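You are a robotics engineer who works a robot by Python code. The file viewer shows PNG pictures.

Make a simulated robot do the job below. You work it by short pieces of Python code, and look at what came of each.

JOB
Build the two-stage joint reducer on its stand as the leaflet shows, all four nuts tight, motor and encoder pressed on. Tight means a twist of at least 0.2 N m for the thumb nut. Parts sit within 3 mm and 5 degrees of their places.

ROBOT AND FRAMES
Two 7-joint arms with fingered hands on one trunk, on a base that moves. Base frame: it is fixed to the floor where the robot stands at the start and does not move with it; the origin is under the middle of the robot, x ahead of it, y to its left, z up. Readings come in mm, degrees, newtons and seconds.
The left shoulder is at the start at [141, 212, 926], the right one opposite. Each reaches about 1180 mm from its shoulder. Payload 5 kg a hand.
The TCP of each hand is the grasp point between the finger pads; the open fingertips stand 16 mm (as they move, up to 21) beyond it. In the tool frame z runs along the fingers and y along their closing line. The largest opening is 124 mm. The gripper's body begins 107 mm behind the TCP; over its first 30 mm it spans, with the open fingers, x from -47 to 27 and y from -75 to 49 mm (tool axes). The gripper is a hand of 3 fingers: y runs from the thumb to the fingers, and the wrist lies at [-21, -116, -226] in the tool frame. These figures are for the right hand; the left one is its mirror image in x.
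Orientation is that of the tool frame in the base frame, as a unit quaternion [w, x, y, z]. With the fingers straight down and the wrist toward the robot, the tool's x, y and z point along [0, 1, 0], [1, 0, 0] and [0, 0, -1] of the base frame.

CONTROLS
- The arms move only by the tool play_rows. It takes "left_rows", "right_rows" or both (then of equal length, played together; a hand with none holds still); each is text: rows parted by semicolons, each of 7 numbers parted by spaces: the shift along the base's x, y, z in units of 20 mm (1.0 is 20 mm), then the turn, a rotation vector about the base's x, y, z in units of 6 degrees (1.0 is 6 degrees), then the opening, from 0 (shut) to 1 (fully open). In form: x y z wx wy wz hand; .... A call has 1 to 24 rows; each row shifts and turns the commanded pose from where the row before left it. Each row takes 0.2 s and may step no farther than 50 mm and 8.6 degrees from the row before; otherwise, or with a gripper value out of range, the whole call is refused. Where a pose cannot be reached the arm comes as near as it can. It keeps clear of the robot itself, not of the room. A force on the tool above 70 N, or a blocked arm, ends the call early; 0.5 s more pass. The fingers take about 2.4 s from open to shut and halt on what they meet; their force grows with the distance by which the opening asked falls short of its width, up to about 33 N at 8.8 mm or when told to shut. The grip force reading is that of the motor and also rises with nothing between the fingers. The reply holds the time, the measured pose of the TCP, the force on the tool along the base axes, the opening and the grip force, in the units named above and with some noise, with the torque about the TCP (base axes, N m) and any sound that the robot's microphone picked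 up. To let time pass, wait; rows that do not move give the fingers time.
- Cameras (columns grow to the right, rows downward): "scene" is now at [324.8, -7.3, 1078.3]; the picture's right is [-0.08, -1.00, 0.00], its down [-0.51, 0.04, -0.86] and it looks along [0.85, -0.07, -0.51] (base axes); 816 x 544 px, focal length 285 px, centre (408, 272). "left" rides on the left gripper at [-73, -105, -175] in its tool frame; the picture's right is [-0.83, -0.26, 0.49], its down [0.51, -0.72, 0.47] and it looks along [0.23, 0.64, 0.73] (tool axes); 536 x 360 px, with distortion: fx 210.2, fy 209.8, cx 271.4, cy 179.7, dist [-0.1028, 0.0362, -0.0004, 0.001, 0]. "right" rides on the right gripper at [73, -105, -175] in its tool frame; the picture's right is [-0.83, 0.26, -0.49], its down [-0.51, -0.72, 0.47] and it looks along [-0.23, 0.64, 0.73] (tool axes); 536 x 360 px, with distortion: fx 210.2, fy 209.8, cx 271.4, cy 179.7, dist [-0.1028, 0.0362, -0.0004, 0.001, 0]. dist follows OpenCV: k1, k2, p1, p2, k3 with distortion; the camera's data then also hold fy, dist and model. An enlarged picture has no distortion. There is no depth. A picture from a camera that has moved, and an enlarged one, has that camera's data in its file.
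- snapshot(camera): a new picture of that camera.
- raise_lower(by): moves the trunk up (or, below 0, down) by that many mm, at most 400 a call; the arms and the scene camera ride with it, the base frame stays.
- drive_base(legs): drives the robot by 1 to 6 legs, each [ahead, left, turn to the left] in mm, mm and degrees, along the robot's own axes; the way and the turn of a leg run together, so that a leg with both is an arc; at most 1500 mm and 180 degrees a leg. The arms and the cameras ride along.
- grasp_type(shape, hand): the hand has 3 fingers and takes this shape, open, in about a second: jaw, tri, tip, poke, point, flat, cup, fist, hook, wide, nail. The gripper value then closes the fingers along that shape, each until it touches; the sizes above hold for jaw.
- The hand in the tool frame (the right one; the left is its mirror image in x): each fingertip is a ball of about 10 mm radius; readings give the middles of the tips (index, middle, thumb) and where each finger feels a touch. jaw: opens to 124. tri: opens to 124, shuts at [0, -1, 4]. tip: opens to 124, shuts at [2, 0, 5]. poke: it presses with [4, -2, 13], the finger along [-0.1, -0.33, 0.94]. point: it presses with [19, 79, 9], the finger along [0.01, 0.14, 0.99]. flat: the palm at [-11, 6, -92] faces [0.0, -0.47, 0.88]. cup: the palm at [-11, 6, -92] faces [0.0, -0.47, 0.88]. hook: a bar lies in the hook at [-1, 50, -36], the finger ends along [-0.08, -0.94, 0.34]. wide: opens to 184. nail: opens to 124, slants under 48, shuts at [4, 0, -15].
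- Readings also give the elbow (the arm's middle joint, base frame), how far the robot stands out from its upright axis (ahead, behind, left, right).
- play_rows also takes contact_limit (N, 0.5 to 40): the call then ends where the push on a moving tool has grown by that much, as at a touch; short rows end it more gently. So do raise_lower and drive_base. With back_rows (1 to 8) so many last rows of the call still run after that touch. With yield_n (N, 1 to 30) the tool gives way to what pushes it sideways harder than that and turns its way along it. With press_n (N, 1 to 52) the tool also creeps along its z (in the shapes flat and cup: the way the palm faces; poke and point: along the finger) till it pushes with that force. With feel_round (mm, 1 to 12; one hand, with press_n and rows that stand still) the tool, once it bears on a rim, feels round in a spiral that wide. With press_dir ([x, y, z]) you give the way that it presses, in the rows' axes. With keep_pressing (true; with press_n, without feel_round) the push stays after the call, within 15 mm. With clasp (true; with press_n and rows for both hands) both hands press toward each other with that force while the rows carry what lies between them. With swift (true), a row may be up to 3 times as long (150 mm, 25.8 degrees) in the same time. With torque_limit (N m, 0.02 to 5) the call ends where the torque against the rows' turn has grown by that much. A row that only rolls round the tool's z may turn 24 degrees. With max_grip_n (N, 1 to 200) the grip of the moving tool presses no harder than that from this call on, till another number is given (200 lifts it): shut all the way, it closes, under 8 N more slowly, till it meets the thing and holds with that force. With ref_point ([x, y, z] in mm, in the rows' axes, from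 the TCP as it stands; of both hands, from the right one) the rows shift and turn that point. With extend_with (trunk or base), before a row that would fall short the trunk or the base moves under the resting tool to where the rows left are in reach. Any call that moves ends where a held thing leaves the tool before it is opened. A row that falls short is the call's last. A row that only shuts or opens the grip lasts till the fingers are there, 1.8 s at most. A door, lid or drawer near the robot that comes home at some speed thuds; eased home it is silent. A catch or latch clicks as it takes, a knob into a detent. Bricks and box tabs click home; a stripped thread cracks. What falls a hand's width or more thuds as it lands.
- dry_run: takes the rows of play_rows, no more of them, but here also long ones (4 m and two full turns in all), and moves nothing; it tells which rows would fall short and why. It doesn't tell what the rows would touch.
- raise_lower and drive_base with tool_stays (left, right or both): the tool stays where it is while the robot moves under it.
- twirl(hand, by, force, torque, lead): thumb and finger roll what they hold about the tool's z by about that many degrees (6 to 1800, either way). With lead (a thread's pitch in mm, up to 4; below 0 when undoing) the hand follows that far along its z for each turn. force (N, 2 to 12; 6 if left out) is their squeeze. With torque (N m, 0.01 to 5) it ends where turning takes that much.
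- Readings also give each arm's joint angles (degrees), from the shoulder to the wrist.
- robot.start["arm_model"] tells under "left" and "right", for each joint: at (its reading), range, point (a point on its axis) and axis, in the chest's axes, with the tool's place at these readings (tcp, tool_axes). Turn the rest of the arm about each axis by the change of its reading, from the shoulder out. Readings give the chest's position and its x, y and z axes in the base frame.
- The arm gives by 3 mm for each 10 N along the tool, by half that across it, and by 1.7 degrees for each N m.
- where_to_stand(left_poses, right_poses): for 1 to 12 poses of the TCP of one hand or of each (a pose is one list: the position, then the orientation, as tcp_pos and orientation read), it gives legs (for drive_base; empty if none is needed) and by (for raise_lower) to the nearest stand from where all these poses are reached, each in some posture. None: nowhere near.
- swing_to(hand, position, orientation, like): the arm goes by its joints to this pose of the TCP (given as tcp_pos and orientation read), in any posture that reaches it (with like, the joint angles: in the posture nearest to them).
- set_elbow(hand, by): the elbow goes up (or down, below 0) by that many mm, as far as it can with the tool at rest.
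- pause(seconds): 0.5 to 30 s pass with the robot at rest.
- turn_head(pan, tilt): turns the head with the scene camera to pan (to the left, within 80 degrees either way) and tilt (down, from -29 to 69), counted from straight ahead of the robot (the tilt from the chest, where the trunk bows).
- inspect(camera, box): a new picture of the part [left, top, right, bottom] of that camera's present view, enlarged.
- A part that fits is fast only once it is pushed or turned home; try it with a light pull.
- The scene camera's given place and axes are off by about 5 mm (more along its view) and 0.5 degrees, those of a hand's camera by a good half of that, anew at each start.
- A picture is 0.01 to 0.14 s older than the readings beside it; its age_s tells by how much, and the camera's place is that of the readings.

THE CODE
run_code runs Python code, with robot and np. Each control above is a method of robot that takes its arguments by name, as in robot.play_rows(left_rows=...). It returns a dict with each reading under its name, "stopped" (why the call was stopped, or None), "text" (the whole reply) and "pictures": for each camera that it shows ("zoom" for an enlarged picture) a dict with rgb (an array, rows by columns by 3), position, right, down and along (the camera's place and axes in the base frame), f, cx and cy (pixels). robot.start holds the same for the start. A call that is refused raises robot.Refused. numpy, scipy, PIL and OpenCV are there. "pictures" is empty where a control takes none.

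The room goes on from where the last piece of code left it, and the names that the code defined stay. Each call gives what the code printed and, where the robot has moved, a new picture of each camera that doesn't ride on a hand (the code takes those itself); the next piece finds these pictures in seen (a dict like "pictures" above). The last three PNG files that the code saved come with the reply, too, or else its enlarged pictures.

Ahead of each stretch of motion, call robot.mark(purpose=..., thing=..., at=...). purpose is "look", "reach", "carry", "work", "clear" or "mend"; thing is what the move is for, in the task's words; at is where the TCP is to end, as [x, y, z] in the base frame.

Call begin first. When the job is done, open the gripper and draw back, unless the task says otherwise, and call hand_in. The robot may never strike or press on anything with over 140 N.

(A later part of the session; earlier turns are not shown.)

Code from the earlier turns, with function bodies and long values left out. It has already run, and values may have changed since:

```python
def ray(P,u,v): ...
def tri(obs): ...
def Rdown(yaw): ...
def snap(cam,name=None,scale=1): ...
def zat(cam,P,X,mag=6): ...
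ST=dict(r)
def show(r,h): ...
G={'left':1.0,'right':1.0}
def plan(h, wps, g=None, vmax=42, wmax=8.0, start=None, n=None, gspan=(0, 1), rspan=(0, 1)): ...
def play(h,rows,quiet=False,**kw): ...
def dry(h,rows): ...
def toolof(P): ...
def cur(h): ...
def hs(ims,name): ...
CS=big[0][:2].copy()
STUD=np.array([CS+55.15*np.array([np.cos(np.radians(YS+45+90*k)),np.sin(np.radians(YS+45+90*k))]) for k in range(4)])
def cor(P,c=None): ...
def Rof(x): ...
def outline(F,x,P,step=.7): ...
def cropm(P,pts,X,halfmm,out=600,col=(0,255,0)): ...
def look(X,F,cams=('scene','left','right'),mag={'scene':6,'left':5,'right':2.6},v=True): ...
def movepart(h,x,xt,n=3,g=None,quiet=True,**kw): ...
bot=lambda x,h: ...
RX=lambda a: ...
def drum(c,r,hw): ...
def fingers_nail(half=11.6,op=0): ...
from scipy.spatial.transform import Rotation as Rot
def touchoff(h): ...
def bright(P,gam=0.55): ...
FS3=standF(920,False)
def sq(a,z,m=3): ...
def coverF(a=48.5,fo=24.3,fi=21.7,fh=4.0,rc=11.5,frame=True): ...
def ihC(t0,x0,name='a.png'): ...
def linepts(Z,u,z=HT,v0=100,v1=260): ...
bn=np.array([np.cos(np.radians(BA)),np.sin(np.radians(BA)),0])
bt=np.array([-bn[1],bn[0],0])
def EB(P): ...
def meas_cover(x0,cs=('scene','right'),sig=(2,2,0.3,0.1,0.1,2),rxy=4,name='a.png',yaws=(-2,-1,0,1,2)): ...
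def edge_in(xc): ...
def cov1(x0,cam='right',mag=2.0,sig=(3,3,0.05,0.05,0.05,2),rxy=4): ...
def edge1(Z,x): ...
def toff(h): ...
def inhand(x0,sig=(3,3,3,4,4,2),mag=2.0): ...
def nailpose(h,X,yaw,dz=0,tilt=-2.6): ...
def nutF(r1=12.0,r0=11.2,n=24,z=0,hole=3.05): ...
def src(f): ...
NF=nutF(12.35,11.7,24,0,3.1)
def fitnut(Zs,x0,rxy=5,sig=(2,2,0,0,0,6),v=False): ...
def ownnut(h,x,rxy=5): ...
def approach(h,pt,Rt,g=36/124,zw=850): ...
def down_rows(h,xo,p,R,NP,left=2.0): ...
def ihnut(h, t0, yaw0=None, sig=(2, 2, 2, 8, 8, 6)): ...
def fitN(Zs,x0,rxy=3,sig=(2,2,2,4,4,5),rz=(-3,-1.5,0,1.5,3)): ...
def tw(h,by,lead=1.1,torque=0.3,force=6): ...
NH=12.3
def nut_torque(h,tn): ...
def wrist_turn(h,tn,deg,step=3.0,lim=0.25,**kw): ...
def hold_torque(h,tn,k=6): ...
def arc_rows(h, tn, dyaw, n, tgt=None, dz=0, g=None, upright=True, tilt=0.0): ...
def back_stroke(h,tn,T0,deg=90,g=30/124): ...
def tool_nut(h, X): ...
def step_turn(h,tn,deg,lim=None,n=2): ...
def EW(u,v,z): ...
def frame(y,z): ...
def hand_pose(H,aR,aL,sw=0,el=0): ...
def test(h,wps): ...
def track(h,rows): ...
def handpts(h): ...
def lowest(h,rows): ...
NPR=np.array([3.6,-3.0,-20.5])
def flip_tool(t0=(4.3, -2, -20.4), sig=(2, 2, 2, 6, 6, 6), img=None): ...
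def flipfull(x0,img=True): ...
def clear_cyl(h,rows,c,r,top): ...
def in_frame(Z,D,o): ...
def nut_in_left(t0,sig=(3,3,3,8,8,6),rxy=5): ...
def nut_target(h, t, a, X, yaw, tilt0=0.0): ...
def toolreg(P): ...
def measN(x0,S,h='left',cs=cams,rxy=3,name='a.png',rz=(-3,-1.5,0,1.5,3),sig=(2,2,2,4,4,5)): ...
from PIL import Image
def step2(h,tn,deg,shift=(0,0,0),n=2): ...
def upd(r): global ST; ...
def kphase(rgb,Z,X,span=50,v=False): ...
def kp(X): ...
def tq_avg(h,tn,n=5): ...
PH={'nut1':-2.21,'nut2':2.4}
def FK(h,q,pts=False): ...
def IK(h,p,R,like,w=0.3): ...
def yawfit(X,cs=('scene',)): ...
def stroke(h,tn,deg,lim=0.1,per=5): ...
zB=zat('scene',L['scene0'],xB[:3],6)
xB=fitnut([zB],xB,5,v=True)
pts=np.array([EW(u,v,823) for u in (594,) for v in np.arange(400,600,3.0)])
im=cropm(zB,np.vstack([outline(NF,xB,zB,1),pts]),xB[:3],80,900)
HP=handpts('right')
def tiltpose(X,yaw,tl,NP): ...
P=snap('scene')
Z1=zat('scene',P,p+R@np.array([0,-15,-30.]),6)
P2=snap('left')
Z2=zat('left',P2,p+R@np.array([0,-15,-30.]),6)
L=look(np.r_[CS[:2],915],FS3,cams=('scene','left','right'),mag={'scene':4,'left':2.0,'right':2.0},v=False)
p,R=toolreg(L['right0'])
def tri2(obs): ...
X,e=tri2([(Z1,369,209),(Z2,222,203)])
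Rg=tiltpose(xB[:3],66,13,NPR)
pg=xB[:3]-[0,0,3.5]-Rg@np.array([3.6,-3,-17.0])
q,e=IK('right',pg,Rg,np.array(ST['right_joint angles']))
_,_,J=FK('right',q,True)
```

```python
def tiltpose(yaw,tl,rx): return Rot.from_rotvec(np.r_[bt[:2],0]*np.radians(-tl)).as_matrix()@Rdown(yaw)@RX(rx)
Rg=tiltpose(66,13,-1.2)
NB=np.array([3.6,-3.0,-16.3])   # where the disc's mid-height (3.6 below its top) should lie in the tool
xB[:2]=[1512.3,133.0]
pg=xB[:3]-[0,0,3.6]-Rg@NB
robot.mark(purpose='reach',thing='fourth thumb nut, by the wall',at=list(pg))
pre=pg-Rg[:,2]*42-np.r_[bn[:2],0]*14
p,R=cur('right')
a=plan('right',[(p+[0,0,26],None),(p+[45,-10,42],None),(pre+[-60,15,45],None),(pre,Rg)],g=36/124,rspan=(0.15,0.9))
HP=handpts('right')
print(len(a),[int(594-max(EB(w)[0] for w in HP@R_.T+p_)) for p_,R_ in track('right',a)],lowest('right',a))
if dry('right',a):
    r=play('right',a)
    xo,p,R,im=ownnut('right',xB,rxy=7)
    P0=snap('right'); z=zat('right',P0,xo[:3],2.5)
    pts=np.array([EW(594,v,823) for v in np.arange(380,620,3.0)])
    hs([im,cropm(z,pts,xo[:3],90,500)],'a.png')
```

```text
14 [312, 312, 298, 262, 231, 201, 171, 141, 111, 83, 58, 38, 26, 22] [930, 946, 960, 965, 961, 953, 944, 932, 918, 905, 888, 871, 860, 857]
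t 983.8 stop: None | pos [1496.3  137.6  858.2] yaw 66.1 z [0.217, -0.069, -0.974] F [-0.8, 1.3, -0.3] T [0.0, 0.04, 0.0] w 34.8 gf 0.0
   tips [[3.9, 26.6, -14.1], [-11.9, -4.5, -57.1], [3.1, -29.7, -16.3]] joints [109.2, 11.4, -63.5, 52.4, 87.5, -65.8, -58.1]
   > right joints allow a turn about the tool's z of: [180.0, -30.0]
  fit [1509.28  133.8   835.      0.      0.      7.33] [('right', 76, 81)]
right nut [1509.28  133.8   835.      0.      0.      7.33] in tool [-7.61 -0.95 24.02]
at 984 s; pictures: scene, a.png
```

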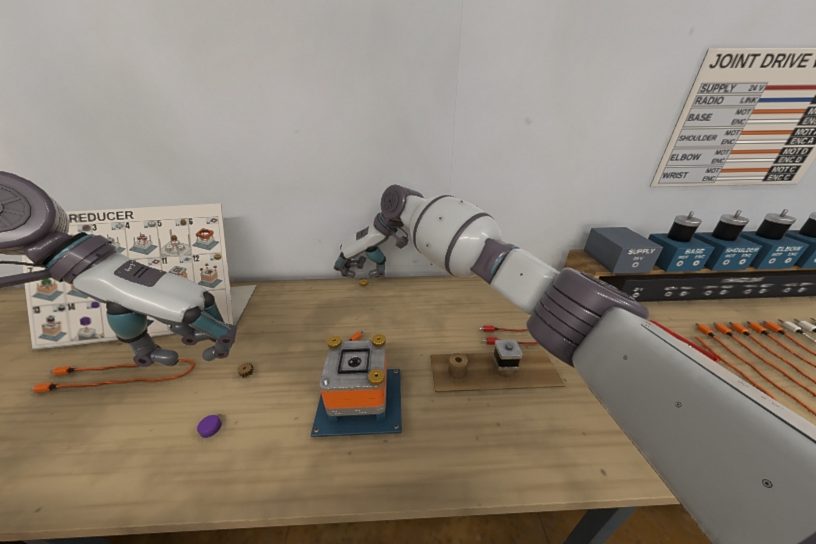

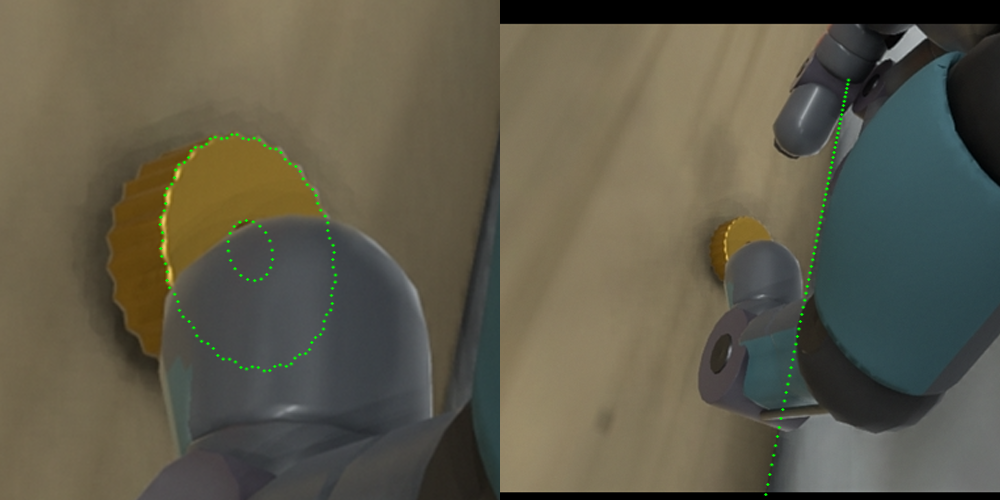

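```python
d=xo[:3]-[0,0,3.6]-R@NB-p; d[2]+=3.5
a=plan('right',[(p+[d[0]*0.8,d[1]*0.8,d[2]*0.5],None),(p+d,None)],vmax=9,start=(p,R))
print(len(a),d)
r=play('right',a,contact_limit=4)
xo,p,R,im=ownnut('right',xo,rxy=3)
Zs_=zat('scene',snap('scene'),xo[:3]+[0,0,15],6)
hs([im,cropm(Zs_,None,xo[:3]+[0,0,15],70,500)],'a.png'); print(R.T@(xo[:3]-[0,0,3.6]-p))
```

```text
7 [ 19.46  -5.37 -36.82]
t 986.2 stop: None | pos [1516.7  133.3  820.5] yaw 66.1 z [0.218, -0.071, -0.973] F [1.4, 0.5, -0.7] T [0.01, -0.01, 0.01] w 34.8 gf 0.0
   tips [[3.9, 26.6, -14.1], [-11.9, -4.5, -57.1], [3.1, -29.7, -16.3]] joints [108.2, 7.8, -62.6, 44.3, 87.5, -64.4, -64.0]
   > right joints allow a turn about the tool's z of: [170.0, -20.0]
  fit [1509.84  135.05  835.      0.      0.      7.24] [('right', 154, 177)]
right nut [1509.84  135.05  835.      0.      0.      7.24] in tool [  2.78  -2.85 -14.64]
[  3.6   -2.93 -11.14]
at 986 s; pictures: scene, a.png
```

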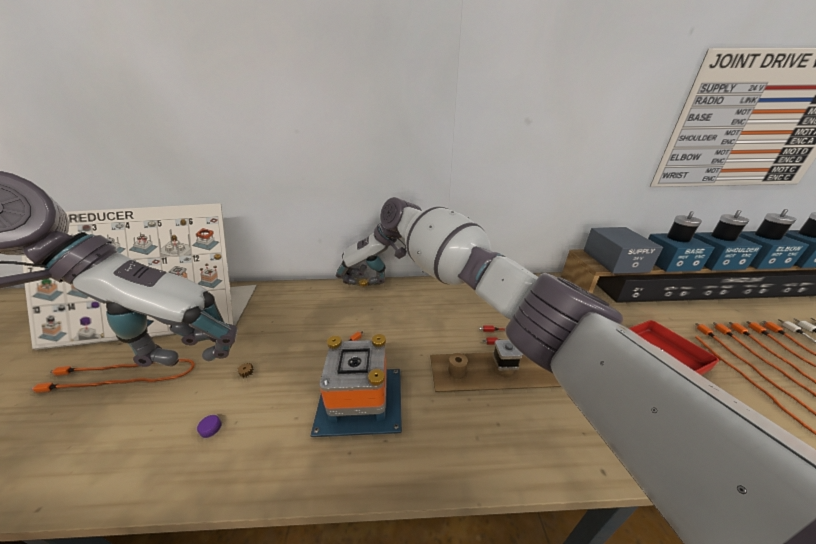

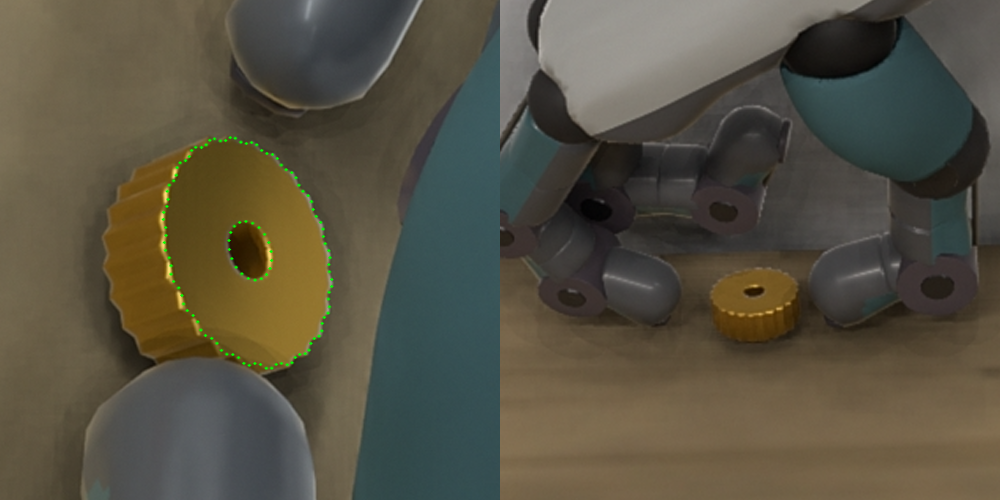

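```python
g=G['right']; dz=R[:,2]
r=play('right',[[*(dz*2.0/20),0,0,0,g],[*(dz*1.5/20),0,0,0,g]],contact_limit=4,quiet=True)
r=play('right',[[*(dz*1.0/20),0,0,0,g],[0,0,0,0,0,0,g],[0,0,0,0,0,0,g]],press_n=4); touchoff('right')
P0=snap('right'); z=zat('right',P0,xo[:3],6); p,R=toolof(P0)
x2=fitnut([z],xo,2,sig=(2,2,3,0,0,6),v=True); print(x2,R.T@(x2[:3]-[0,0,3.6]-p))
xo,p,R,im=ownnut('right',xo,rxy=3); print(R.T@(xo[:3]-[0,0,3.6]-p))
Zs_=zat('scene',snap('scene'),xo[:3]+[0,0,15],6)
hs([im,cropm(Zs_,None,xo[:3]+[0,0,15],70,500)],'a.png')
```

```text
t 987.8 stop: None | pos [1516.1  132.3  815.5] yaw 66.1 z [0.218, -0.071, -0.973] F [0.8, 0.5, 3.3] T [0.01, 0.05, 0.03] w 36.7 gf 0.0
   tips [[4.0, 27.8, -14.6], [-11.9, -4.5, -57.1], [3.3, -28.6, -17.3]] joints [108.1, 7.5, -62.4, 43.4, 87.5, -64.3, -64.7]
   > left_mean force: [-0.15, 0.31, 0.18]
   > right_mean force: [0.07, -0.2, 2.92]
   > right_touch: [[9.3, 22.7, -4.4], -, [10.3, -22.8, -6.9]]
   > right joints allow a turn about the tool's z of: [170.0, -20.0]
touch-tip idx [ 5.3 -5.1 10.2] thumb [ 7.   5.8 10.4] gf 0.0 w 36.7 tips [  4.   27.8 -14.6] [  3.3 -28.6 -17.3]
  fit [1511.08  134.38  834.14    0.      0.      7.15] [('right', 160, 178)]
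[1511.08  134.38  834.14    0.      0.      7.15] [  4.    -2.38 -16.29]
  fit [1510.16  133.99  835.      0.      0.      7.25] [('right', 154, 178)]
right nut [1510.16  133.99  835.      0.      0.      7.25] in tool [  3.66  -3.   -20.8 ]
[  4.47  -3.09 -17.3 ]
at 988 s; pictures: scene, a.png
```

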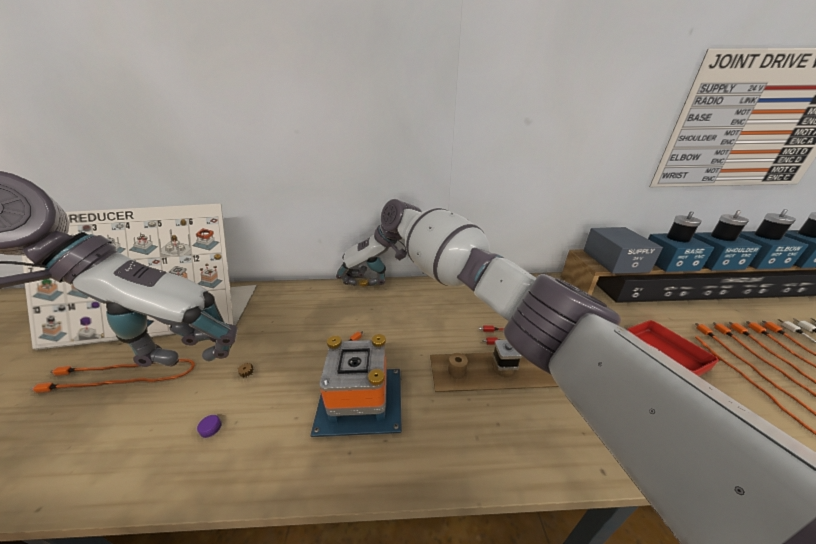

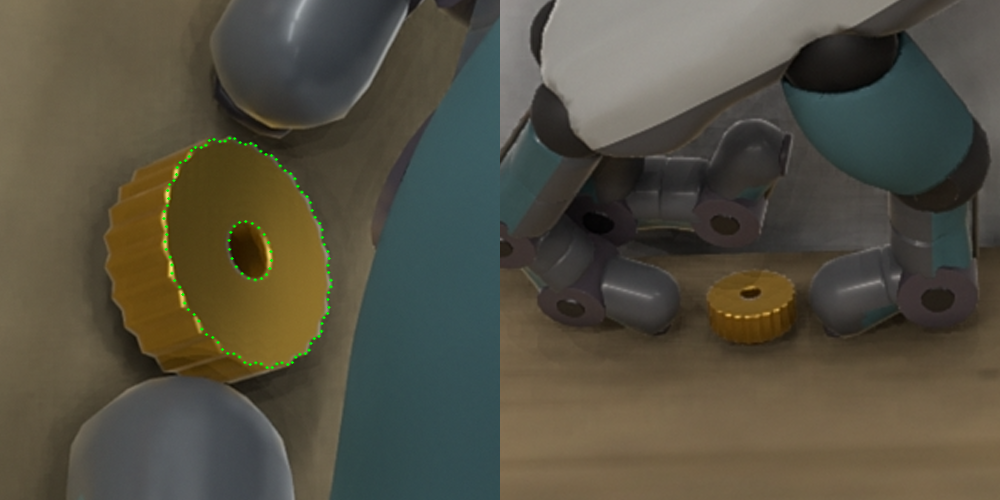

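```python
g2=17.0/124
r=play('right',[[0,0,0,0,0,0,g2]]*3,press_n=3.5,max_grip_n=12,quiet=True); touchoff('right')
print(ST['right_grip_width'],ST['right_finger_force'],ST.get('right_touch'))
robot.mark(purpose='carry',thing='fourth thumb nut to the near left stud',at=[1126,302,921])
u_=-np.r_[bn[:2],0]
r=play('right',[[0,0,.15,0,0,0,g2],[*(u_*0.08+[0,0,.35]),0,0,0,g2],[*(u_*0.2+[0,0,.35]),0,0,0,g2]],max_grip_n=200)
P0=snap('right'); p,R=toolof(P0); X=p+R@np.array([3.2,-2.6,-20.0]); z=zat('right',P0,X,6)
xh,th,im=ihnut('right',[3.2,-2.6,-20.0])
Zs_=zat('scene',snap('scene'),X+[0,0,10],6)
hs([im,cropm(Zs_,None,X+[0,0,10],60,500)],'a.png')
```

```text
touch-tip idx [ 3.8 -7.1  7.4] thumb [-0.6  9.3  1. ] gf 10.6 w 23.3 tips [  5.1  20.8 -14.5] [  2.8 -22.2 -16.5]
23.3 10.6 [[8.9, 13.7, -7.1], None, [2.2, -12.9, -15.5]]
t 990.0 stop: None | pos [1514.   136.5  830.7] yaw 66.2 z [0.218, -0.073, -0.973] F [-0.6, -0.5, -0.6] T [0.02, 0.03, 0.01] w 19.3 gf 4.1
   tips [[5.1, 18.1, -14.7], [-11.9, -4.0, -69.3], [2.8, -22.6, -16.4]] joints [108.4, 8.4, -62.3, 45.9, 86.9, -65.0, -62.6]
   > right_touch: [[5.2, 10.9, -15.0], -, [3.3, -12.8, -17.6]]
   > right joints allow a turn about the tool's z of: [170.0, -20.0]
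  fit [1504.99  137.6   847.79   -1.86    0.89    8.44] [('right', 138, 158)]
right nut [1504.99  137.6   847.79   -1.86    0.89    8.44] in tool [  3.37  -2.11 -19.75]
at 990 s; pictures: scene, a.png
```

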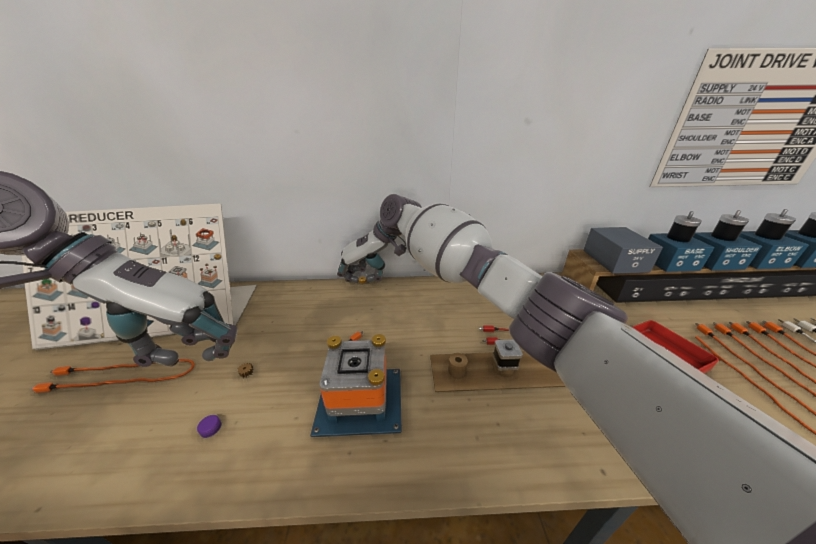

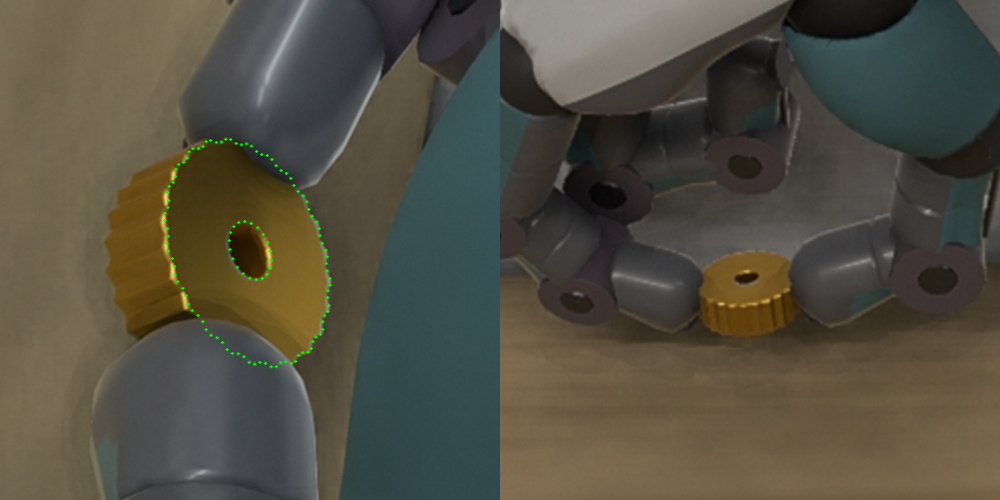

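```python
S4=np.r_[STUD[1],934.5]
p,R=cur('right'); ax=R.T@Rof(np.r_[xh[:3],xh[3:5]*0.6,0])[:,2]
pt,Rt=nut_target('right',th,ax,S4+[0,0,20],38)
print(pt,ax)
a=plan('right',[(p+[-35,14,30],None),(np.array([1330,205,945]),None),(np.array([1215,260,962]),None),(pt+[14,-7,14],None),(pt,Rt)],vmax=40,rspan=(0.15,0.85))
print(len(a),lowest('right',a),[int(594-max(EB(w)[0] for w in HP@R_.T+p_)) for p_,R_ in track('right',a)][:4])
if dry('right',a):
    r=play('right',a)
    xn,tn=measN(np.r_[S4+[0,0,20],0,0,0],S4,h='right',cs=('scene','right','left'),rxy=4)
```

```text
[1129.16  299.59  936.14] [-0.23  0.04 -0.97]
16 [832, 842, 856, 875, 897, 917, 934, 944, 952, 957, 960, 959, 954, 948, 938, 935] [10, 21, 40, 67]
t 993.7 stop: None | pos [1128.   297.8  939.2] yaw 37.9 z [0.175, -0.153, -0.973] F [0.1, -0.3, -0.6] T [0.03, -0.01, 0.0] w 18.4 gf 3.3
   tips [[5.2, 18.0, -14.6], [-12.0, -4.1, -67.4], [2.9, -23.3, -16.3]] joints [106.4, 28.5, -68.9, 131.8, 52.3, -85.3, 33.3]
   > right_touch: [[3.8, 10.4, -14.2], -, [2.4, -14.2, -16.5]]
   > right joints allow a turn about the tool's z of: [110.0, -220.0]
  fit [1122.94  303.27  957.08    0.82   -0.37   -5.72] [('scene', 28, 40), ('right', 131, 152), ('left', 110, 147)]
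screws [3, 2, 2] bottom [1123.02  303.45  944.78] off [ 0.97 -0.44] in tool [  3.4   -2.15 -18.31]
at 994 s; pictures: scene, a.png
```

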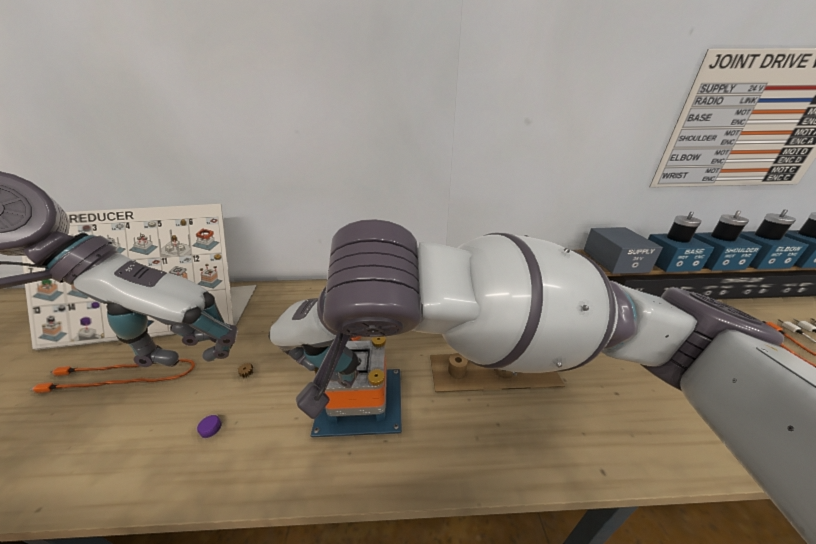

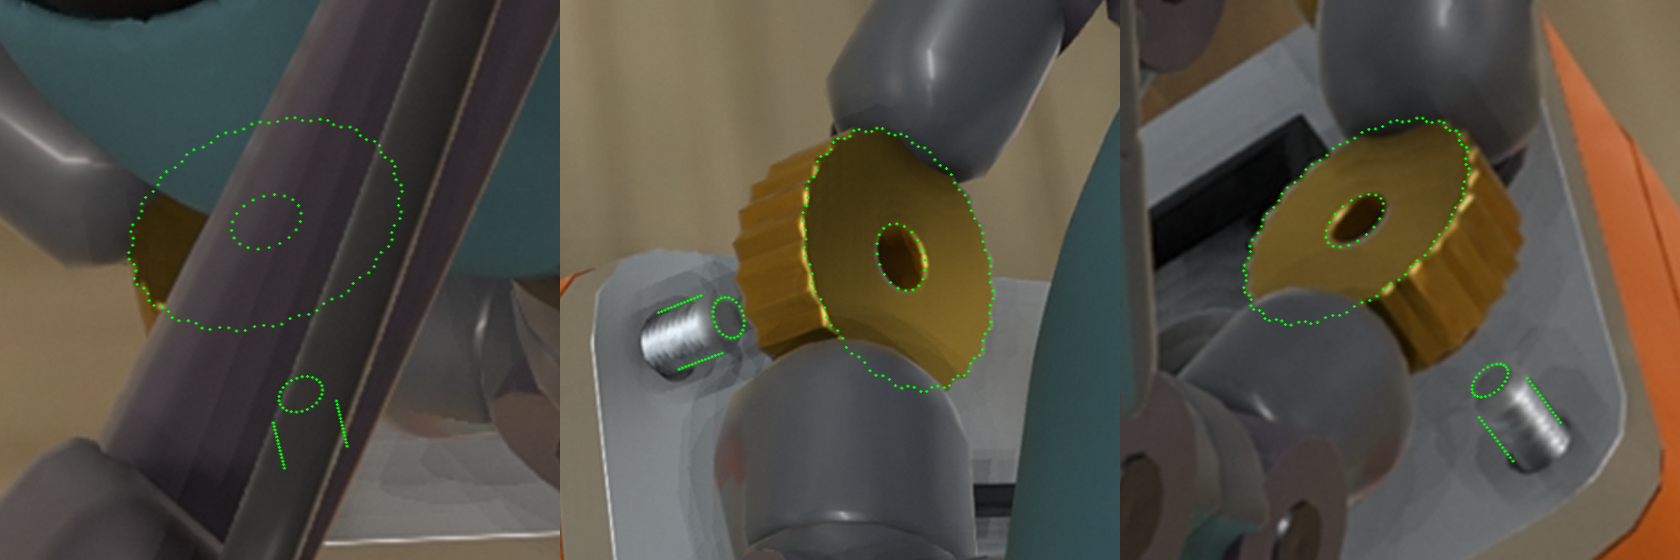

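```python
r=movepart('right',xn,np.r_[S4[:2],949.0,xn[3:]],n=2)
xn,tn=measN(np.r_[S4[:2],949.0,xn[3:]],S4,h='right',cs=('right','left'),rxy=2.5,rz=(-1.5,0,1.5))
off=bot(xn,NH)[:2]-S4[:2]
print(ST['right_finger_force'],ST['right_ft_force'])
if np.linalg.norm(off)<1.0:
    g=G['right']; dz=(xn[2]-941.3)
    r=play('right',[[-off[0]/20,-off[1]/20,-0.08,0,0,0,g]]+[[0,0,-(dz-1.6)/60,0,0,0,g]]*3,contact_limit=2)
    xn,tn=measN(np.r_[S4[:2],942.1,xn[3:]],S4,h='right',cs=('right','left'),rxy=2,name='b.png')
```

```text
fit [1121.55  303.72  949.46    1.25   -0.43   -6.33] [('right', 133, 148), ('left', 102, 151)]
screws [2, 2] bottom [1121.64  303.99  937.16] off [-0.41  0.11] in tool [  3.61  -2.31 -18.35]
2.6 [-0.4, 0.5, -0.1]
t 995.9 stop: stopped in row 4 (right hand): the force on the tool changed by as much as was asked; the commanded pose now lies on the row's line, as far along as the tool got | pos [1126.3  297.3  924.2] yaw 37.8 z [0.174, -0.15, -0.973] F [-1.0, -0.1, -0.6] T [0.03, -0.04, -0.01] w 18.6 gf 3.0
   tips [[4.5, 18.1, -15.6], [-11.5, -3.9, -65.8], [2.9, -23.3, -16.3]] joints [105.1, 28.7, -69.8, 131.8, 50.6, -84.6, 33.1]
   > right_touch: [[5.5, 9.6, -15.0], -, [3.9, -14.0, -14.6]]
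   > right joints allow a turn about the tool's z of: [110.0, -220.0]
   > stopped in row 4 (right hand): the force on the tool changed by as much as was asked; the commanded pose now lies on the row's line, as far along as the tool got
  fit [1122.18  303.69  942.05   -0.06    0.84   -5.62] [('right', 114, 152), ('left', 100, 143)]
screws [2, 2] bottom [1122.    303.68  929.75] off [-0.05 -0.21] in tool [  3.58  -2.89 -17.91]
at 996 s; pictures: scene, a.png, b.png
```

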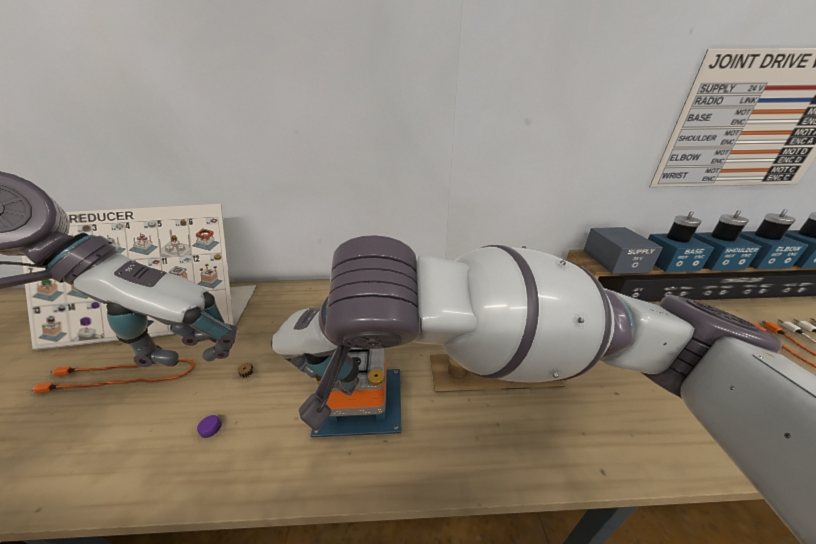

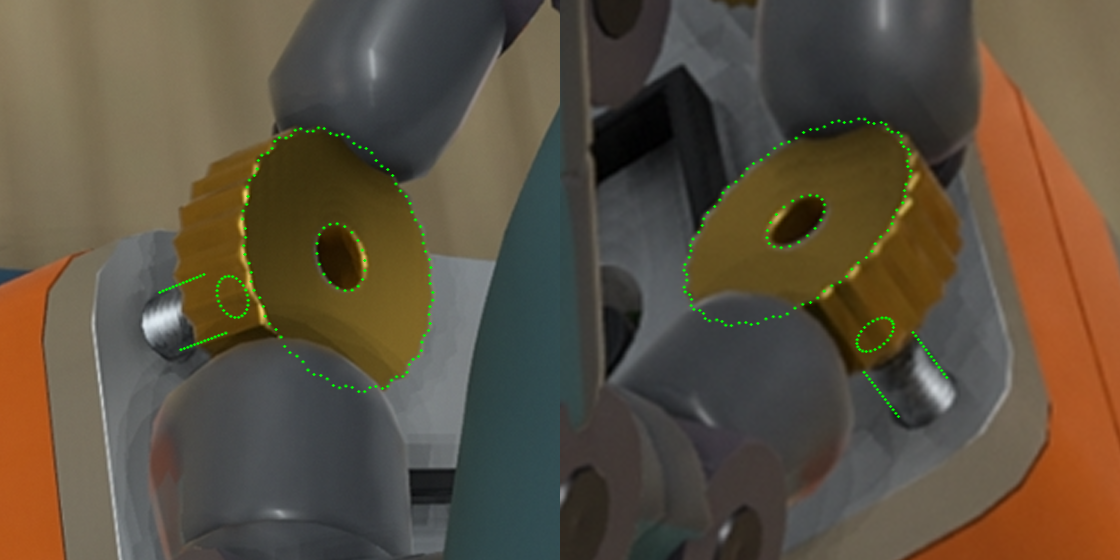

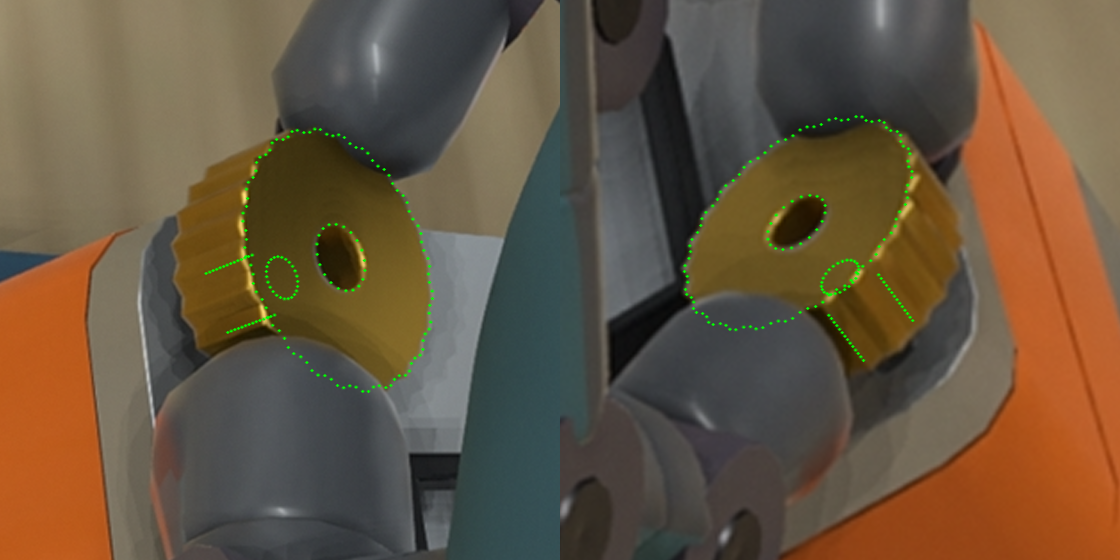

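```python
robot.mark(purpose='work',thing='screw the fourth thumb nut down',at=[1126,303,918.5])
r=play('right',[[0,0,0,0,0,0,27/124]],max_grip_n=200,quiet=True)
p,R=cur('right'); X=p+R@tn; R1=Rdown(40); rows=[]; pp,Rp=p,R; w0=Rot.from_matrix(R1@R.T).as_rotvec(); tgt=np.array([3.4,-2.4,-19.7])
for s in (0.25,0.6,0.85,1):
    Ri=Rot.from_rotvec(w0*s).as_matrix()@R; pi=X-Ri@(tn+(tgt-tn)*s)
    rows.append([*((pi-pp)/20),*(np.degrees(Rot.from_matrix(Ri@Rp.T).as_rotvec())/6),27/124]); pp,Rp=pi,Ri
r=play('right',rows)
xn,tn=measN(np.r_[S4[:2],942.1,xn[3:]],S4,h='right',cs=('right','left'),rxy=1.5,rz=(-1,0,1))
```

```text
t 998.7 stop: None | pos [1123.3  300.2  921.9] yaw 40.2 z [0.0, 0.0, -1.0] F [1.1, 0.2, -0.2] T [0.04, 0.0, 0.02] w 27.1 gf 0.1
   tips [[4.0, 23.2, -13.8], [-11.6, -4.6, -57.2], [3.7, -23.9, -15.8]] joints [102.3, 30.3, -65.1, 126.9, 64.2, -79.4, 29.1]
   > right joints allow a turn about the tool's z of: [130.0, -210.0]
  fit [1122.52  303.68  942.04   -0.16    0.74   -5.75] [('right', 143, 174), ('left', 100, 174)]
screws [3, 2] bottom [1122.36  303.64  929.74] off [ 0.31 -0.24] in tool [  2.94  -2.02 -20.  ]
at 999 s; pictures: scene, a.png
```

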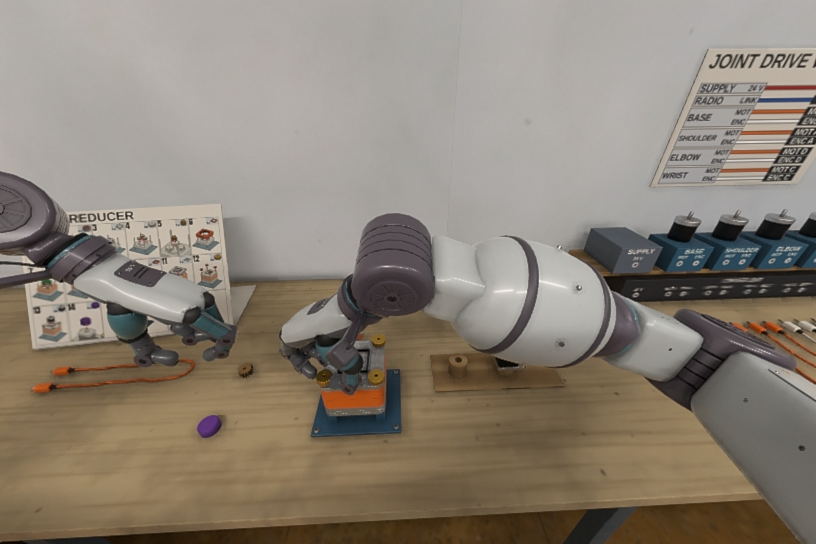

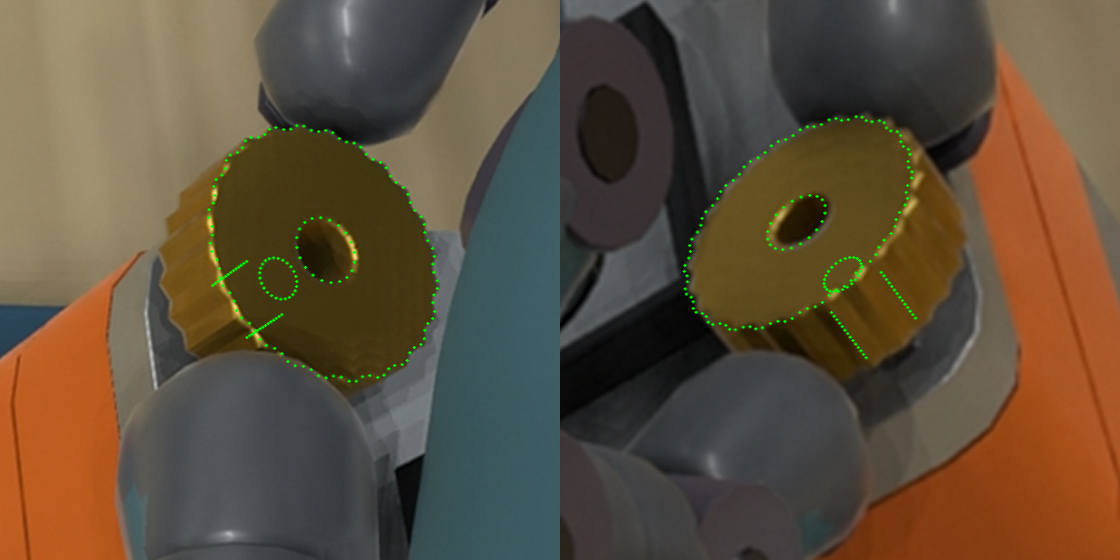

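```python
r=upd(robot.twirl(hand='right',by=620,force=7,lead=1.0)); show(r,'right')
xn,tn=measN(np.r_[S4[:2],939.6,0,0,0],S4,h='right',cs=('right','left'),rxy=1.2,rz=(-1,0,1,2))
```

```text
>> fingers rolled : 618.0
   >> strokes : 17
t 1035.0 stop: None | pos [1123.8  300.9  919.9] yaw 40.2 z [0.0, 0.0, -1.0] F [1.3, -0.3, 0.2] T [0.0, 0.01, 0.03] w 24.8 gf 0.0
   tips [[11.7, 22.9, -13.5], [-12.0, -3.6, -61.7], [-2.9, -24.1, -16.1]] joints [102.2, 30.3, -65.2, 126.8, 64.1, -79.3, 29.1]
   > left_mean force: [0.05, 0.2, -0.12]
   > right_mean force: [0.19, -0.12, 0.32]
   > fingers rolled: 618.0
   > strokes: 17
  fit [1122.4   303.73  939.88   -0.02    1.13   -2.62] [('right', 153, 175), ('left', 138, 174)]
screws [3, 2] bottom [1122.16  303.73  927.59] off [ 0.11 -0.16] in tool [  2.99  -2.05 -19.06]
at 1035 s; pictures: scene, a.png
```

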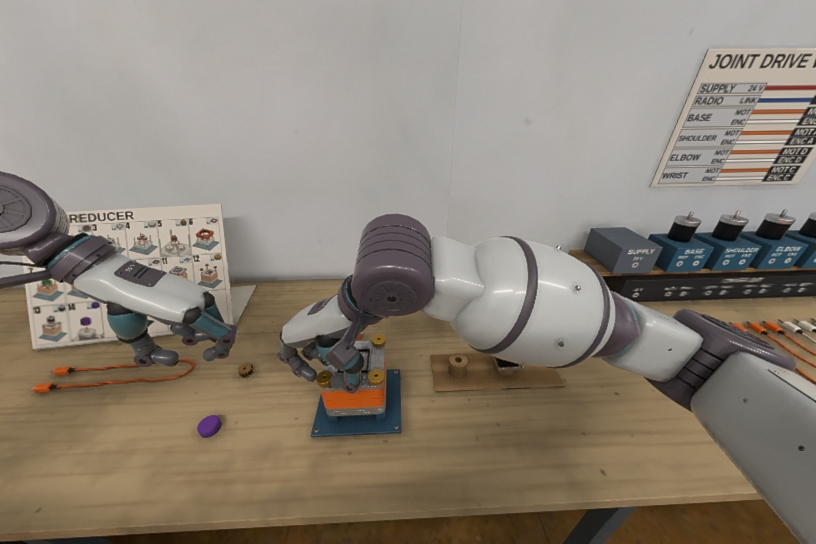

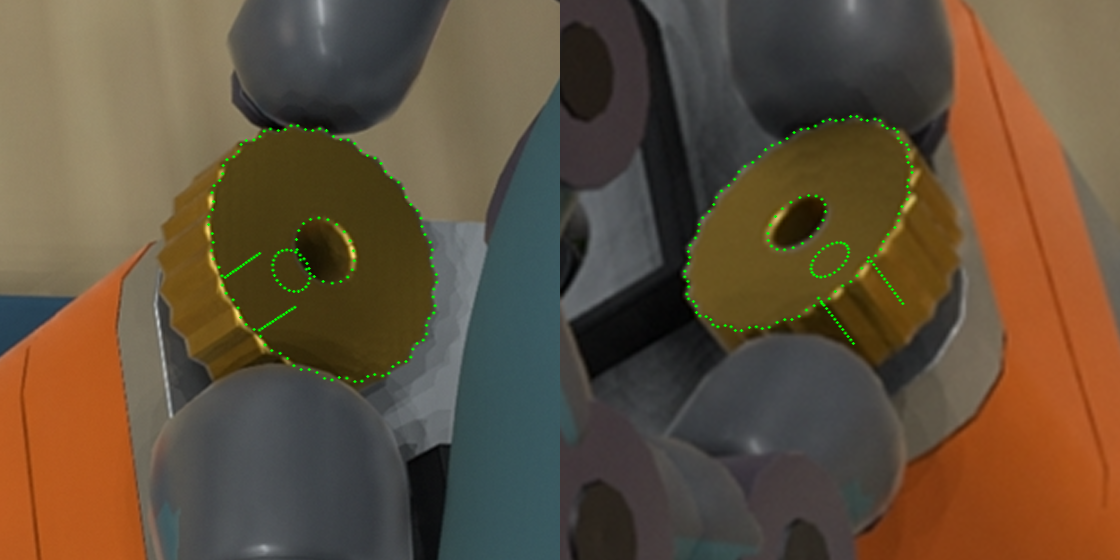

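```python
r=upd(robot.twirl(hand='right',by=540,force=8,lead=0.95)); show(r,'right')
xn,tn=measN(np.r_[S4[:2],938.2,0,0,0],S4,h='right',cs=('right','left'),rxy=1.2,rz=(-1,0,1))
```

```text
>> fingers rolled : 538.0
   >> strokes : 16
t 1069.4 stop: None | pos [1124.   300.1  918. ] yaw 40.2 z [0.0, 0.0, -1.0] F [-0.7, -0.2, -0.3] T [0.0, -0.03, -0.03] w 25.4 gf 0.0
   tips [[12.1, 22.1, -14.5], [-12.2, -3.7, -61.1], [-2.6, -22.9, -16.7]] joints [102.0, 30.3, -65.3, 126.9, 63.8, -79.2, 29.0]
   > left_mean force: [0.12, 0.26, 0.11]
   > right_mean force: [-0.06, -0.49, 0.13]
   > right_touch: [-, -, [-0.9, -12.9, -15.9]]
   > fingers rolled: 538.0
   > strokes: 16
  fit [1122.16  303.72  937.98    0.18    0.95    3.89] [('right', 150, 169), ('left', 135, 179)]
screws [3, 2] bottom [1121.95  303.76  925.68] off [-0.1  -0.12] in tool [  2.96  -2.31 -19.27]
at 1069 s; pictures: scene, a.png
```

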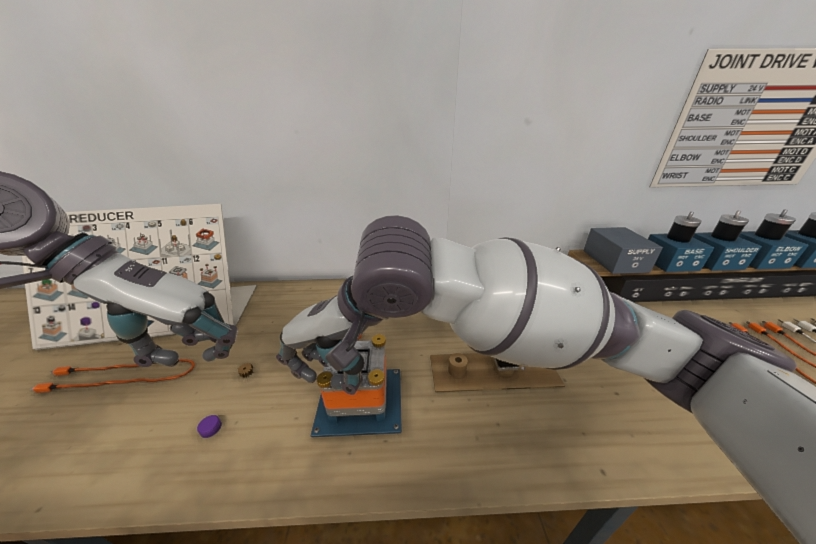

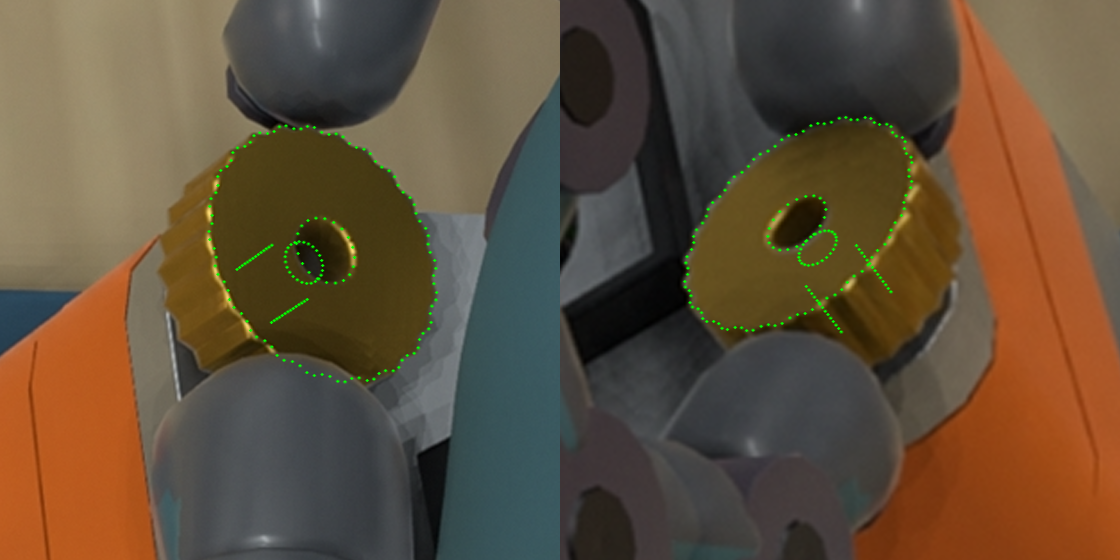

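```python
r=upd(robot.twirl(hand='right',by=100,force=11,lead=0.05)); show(r,'right')
xn,tn=measN(np.r_[S4[:2],938.0,0,0,0],S4,h='right',cs=('right','left'),rxy=1.2,rz=(-1,0,1))
G['right']=ST['right_grip_width']/124
robot.mark(purpose='work',thing='tighten the fourth thumb nut',at=[1124,300,918.5])
a=arc_rows('right',tn,6,3,tgt=[3.5,-2.2,-18.6],g=30/124)
r=play('right',a,max_grip_n=200)
xn,tn=measN(np.r_[S4[:2],938.0,0,0,0],S4,h='right',cs=('scene','right','left'),rxy=1.2,rz=(-1,0,1),name='b.png')
Image.fromarray(zat('left',snap('left'),np.r_[CS[:2],930],3.5)['rgb']).save('c.png')
```

```text
>> fingers rolled : 88.0
   >> strokes : 3
t 1078.5 stop: it turns too hard, or the strokes slip, at about 0.20 N m | pos [1124.1  300.   918.1] yaw 40.2 z [0.0, 0.0, -1.0] F [-0.1, -0.3, -0.5] T [0.02, 0.01, 0.04] w 28.0 gf 0.1
   tips [[6.7, 22.8, -15.0], [-11.4, -3.0, -62.0], [1.7, -25.3, -15.8]] joints [102.0, 30.3, -65.3, 126.8, 63.9, -79.2, 29.0]
   > left_mean force: [0.05, 0.0, 0.03]
   > right_mean force: [-0.23, -1.05, 0.21]
   > fingers rolled: 88.0
   > strokes: 3
   > stopped: it turns too hard, or the strokes slip, at about 0.20 N m
  fit [1122.17  303.88  938.18    0.21    1.07   -6.82] [('right', 154, 177), ('left', 135, 175)]
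screws [3, 2] bottom [1121.94  303.93  925.88] off [-0.11  0.04] in tool [  2.95  -2.37 -19.37]
t 1079.5 stop: None | pos [1125.6  300.7  918.8] yaw 46.0 z [0.003, -0.003, -1.0] F [-0.3, 0.7, -0.1] T [-0.04, -0.01, 0.0] w 30.5 gf 0.1
   tips [[4.5, 25.2, -15.1], [-11.6, -3.7, -57.1], [3.0, -25.7, -15.6]] joints [102.0, 30.6, -64.9, 125.5, 67.6, -77.4, 22.1]
   > right joints allow a turn about the tool's z of: [160.0, -200.0]
  fit [1122.19  303.6   938.07   -0.06    1.17   -6.52] [('scene', 139, 180), ('right', 140, 170), ('left', 132, 176)]
screws [3, 3, 2] bottom [1121.94  303.59  925.78] off [-0.11 -0.29] in tool [  3.81  -2.08 -18.12]
at 1079 s; pictures: scene, a.png, b.png, c.png
```

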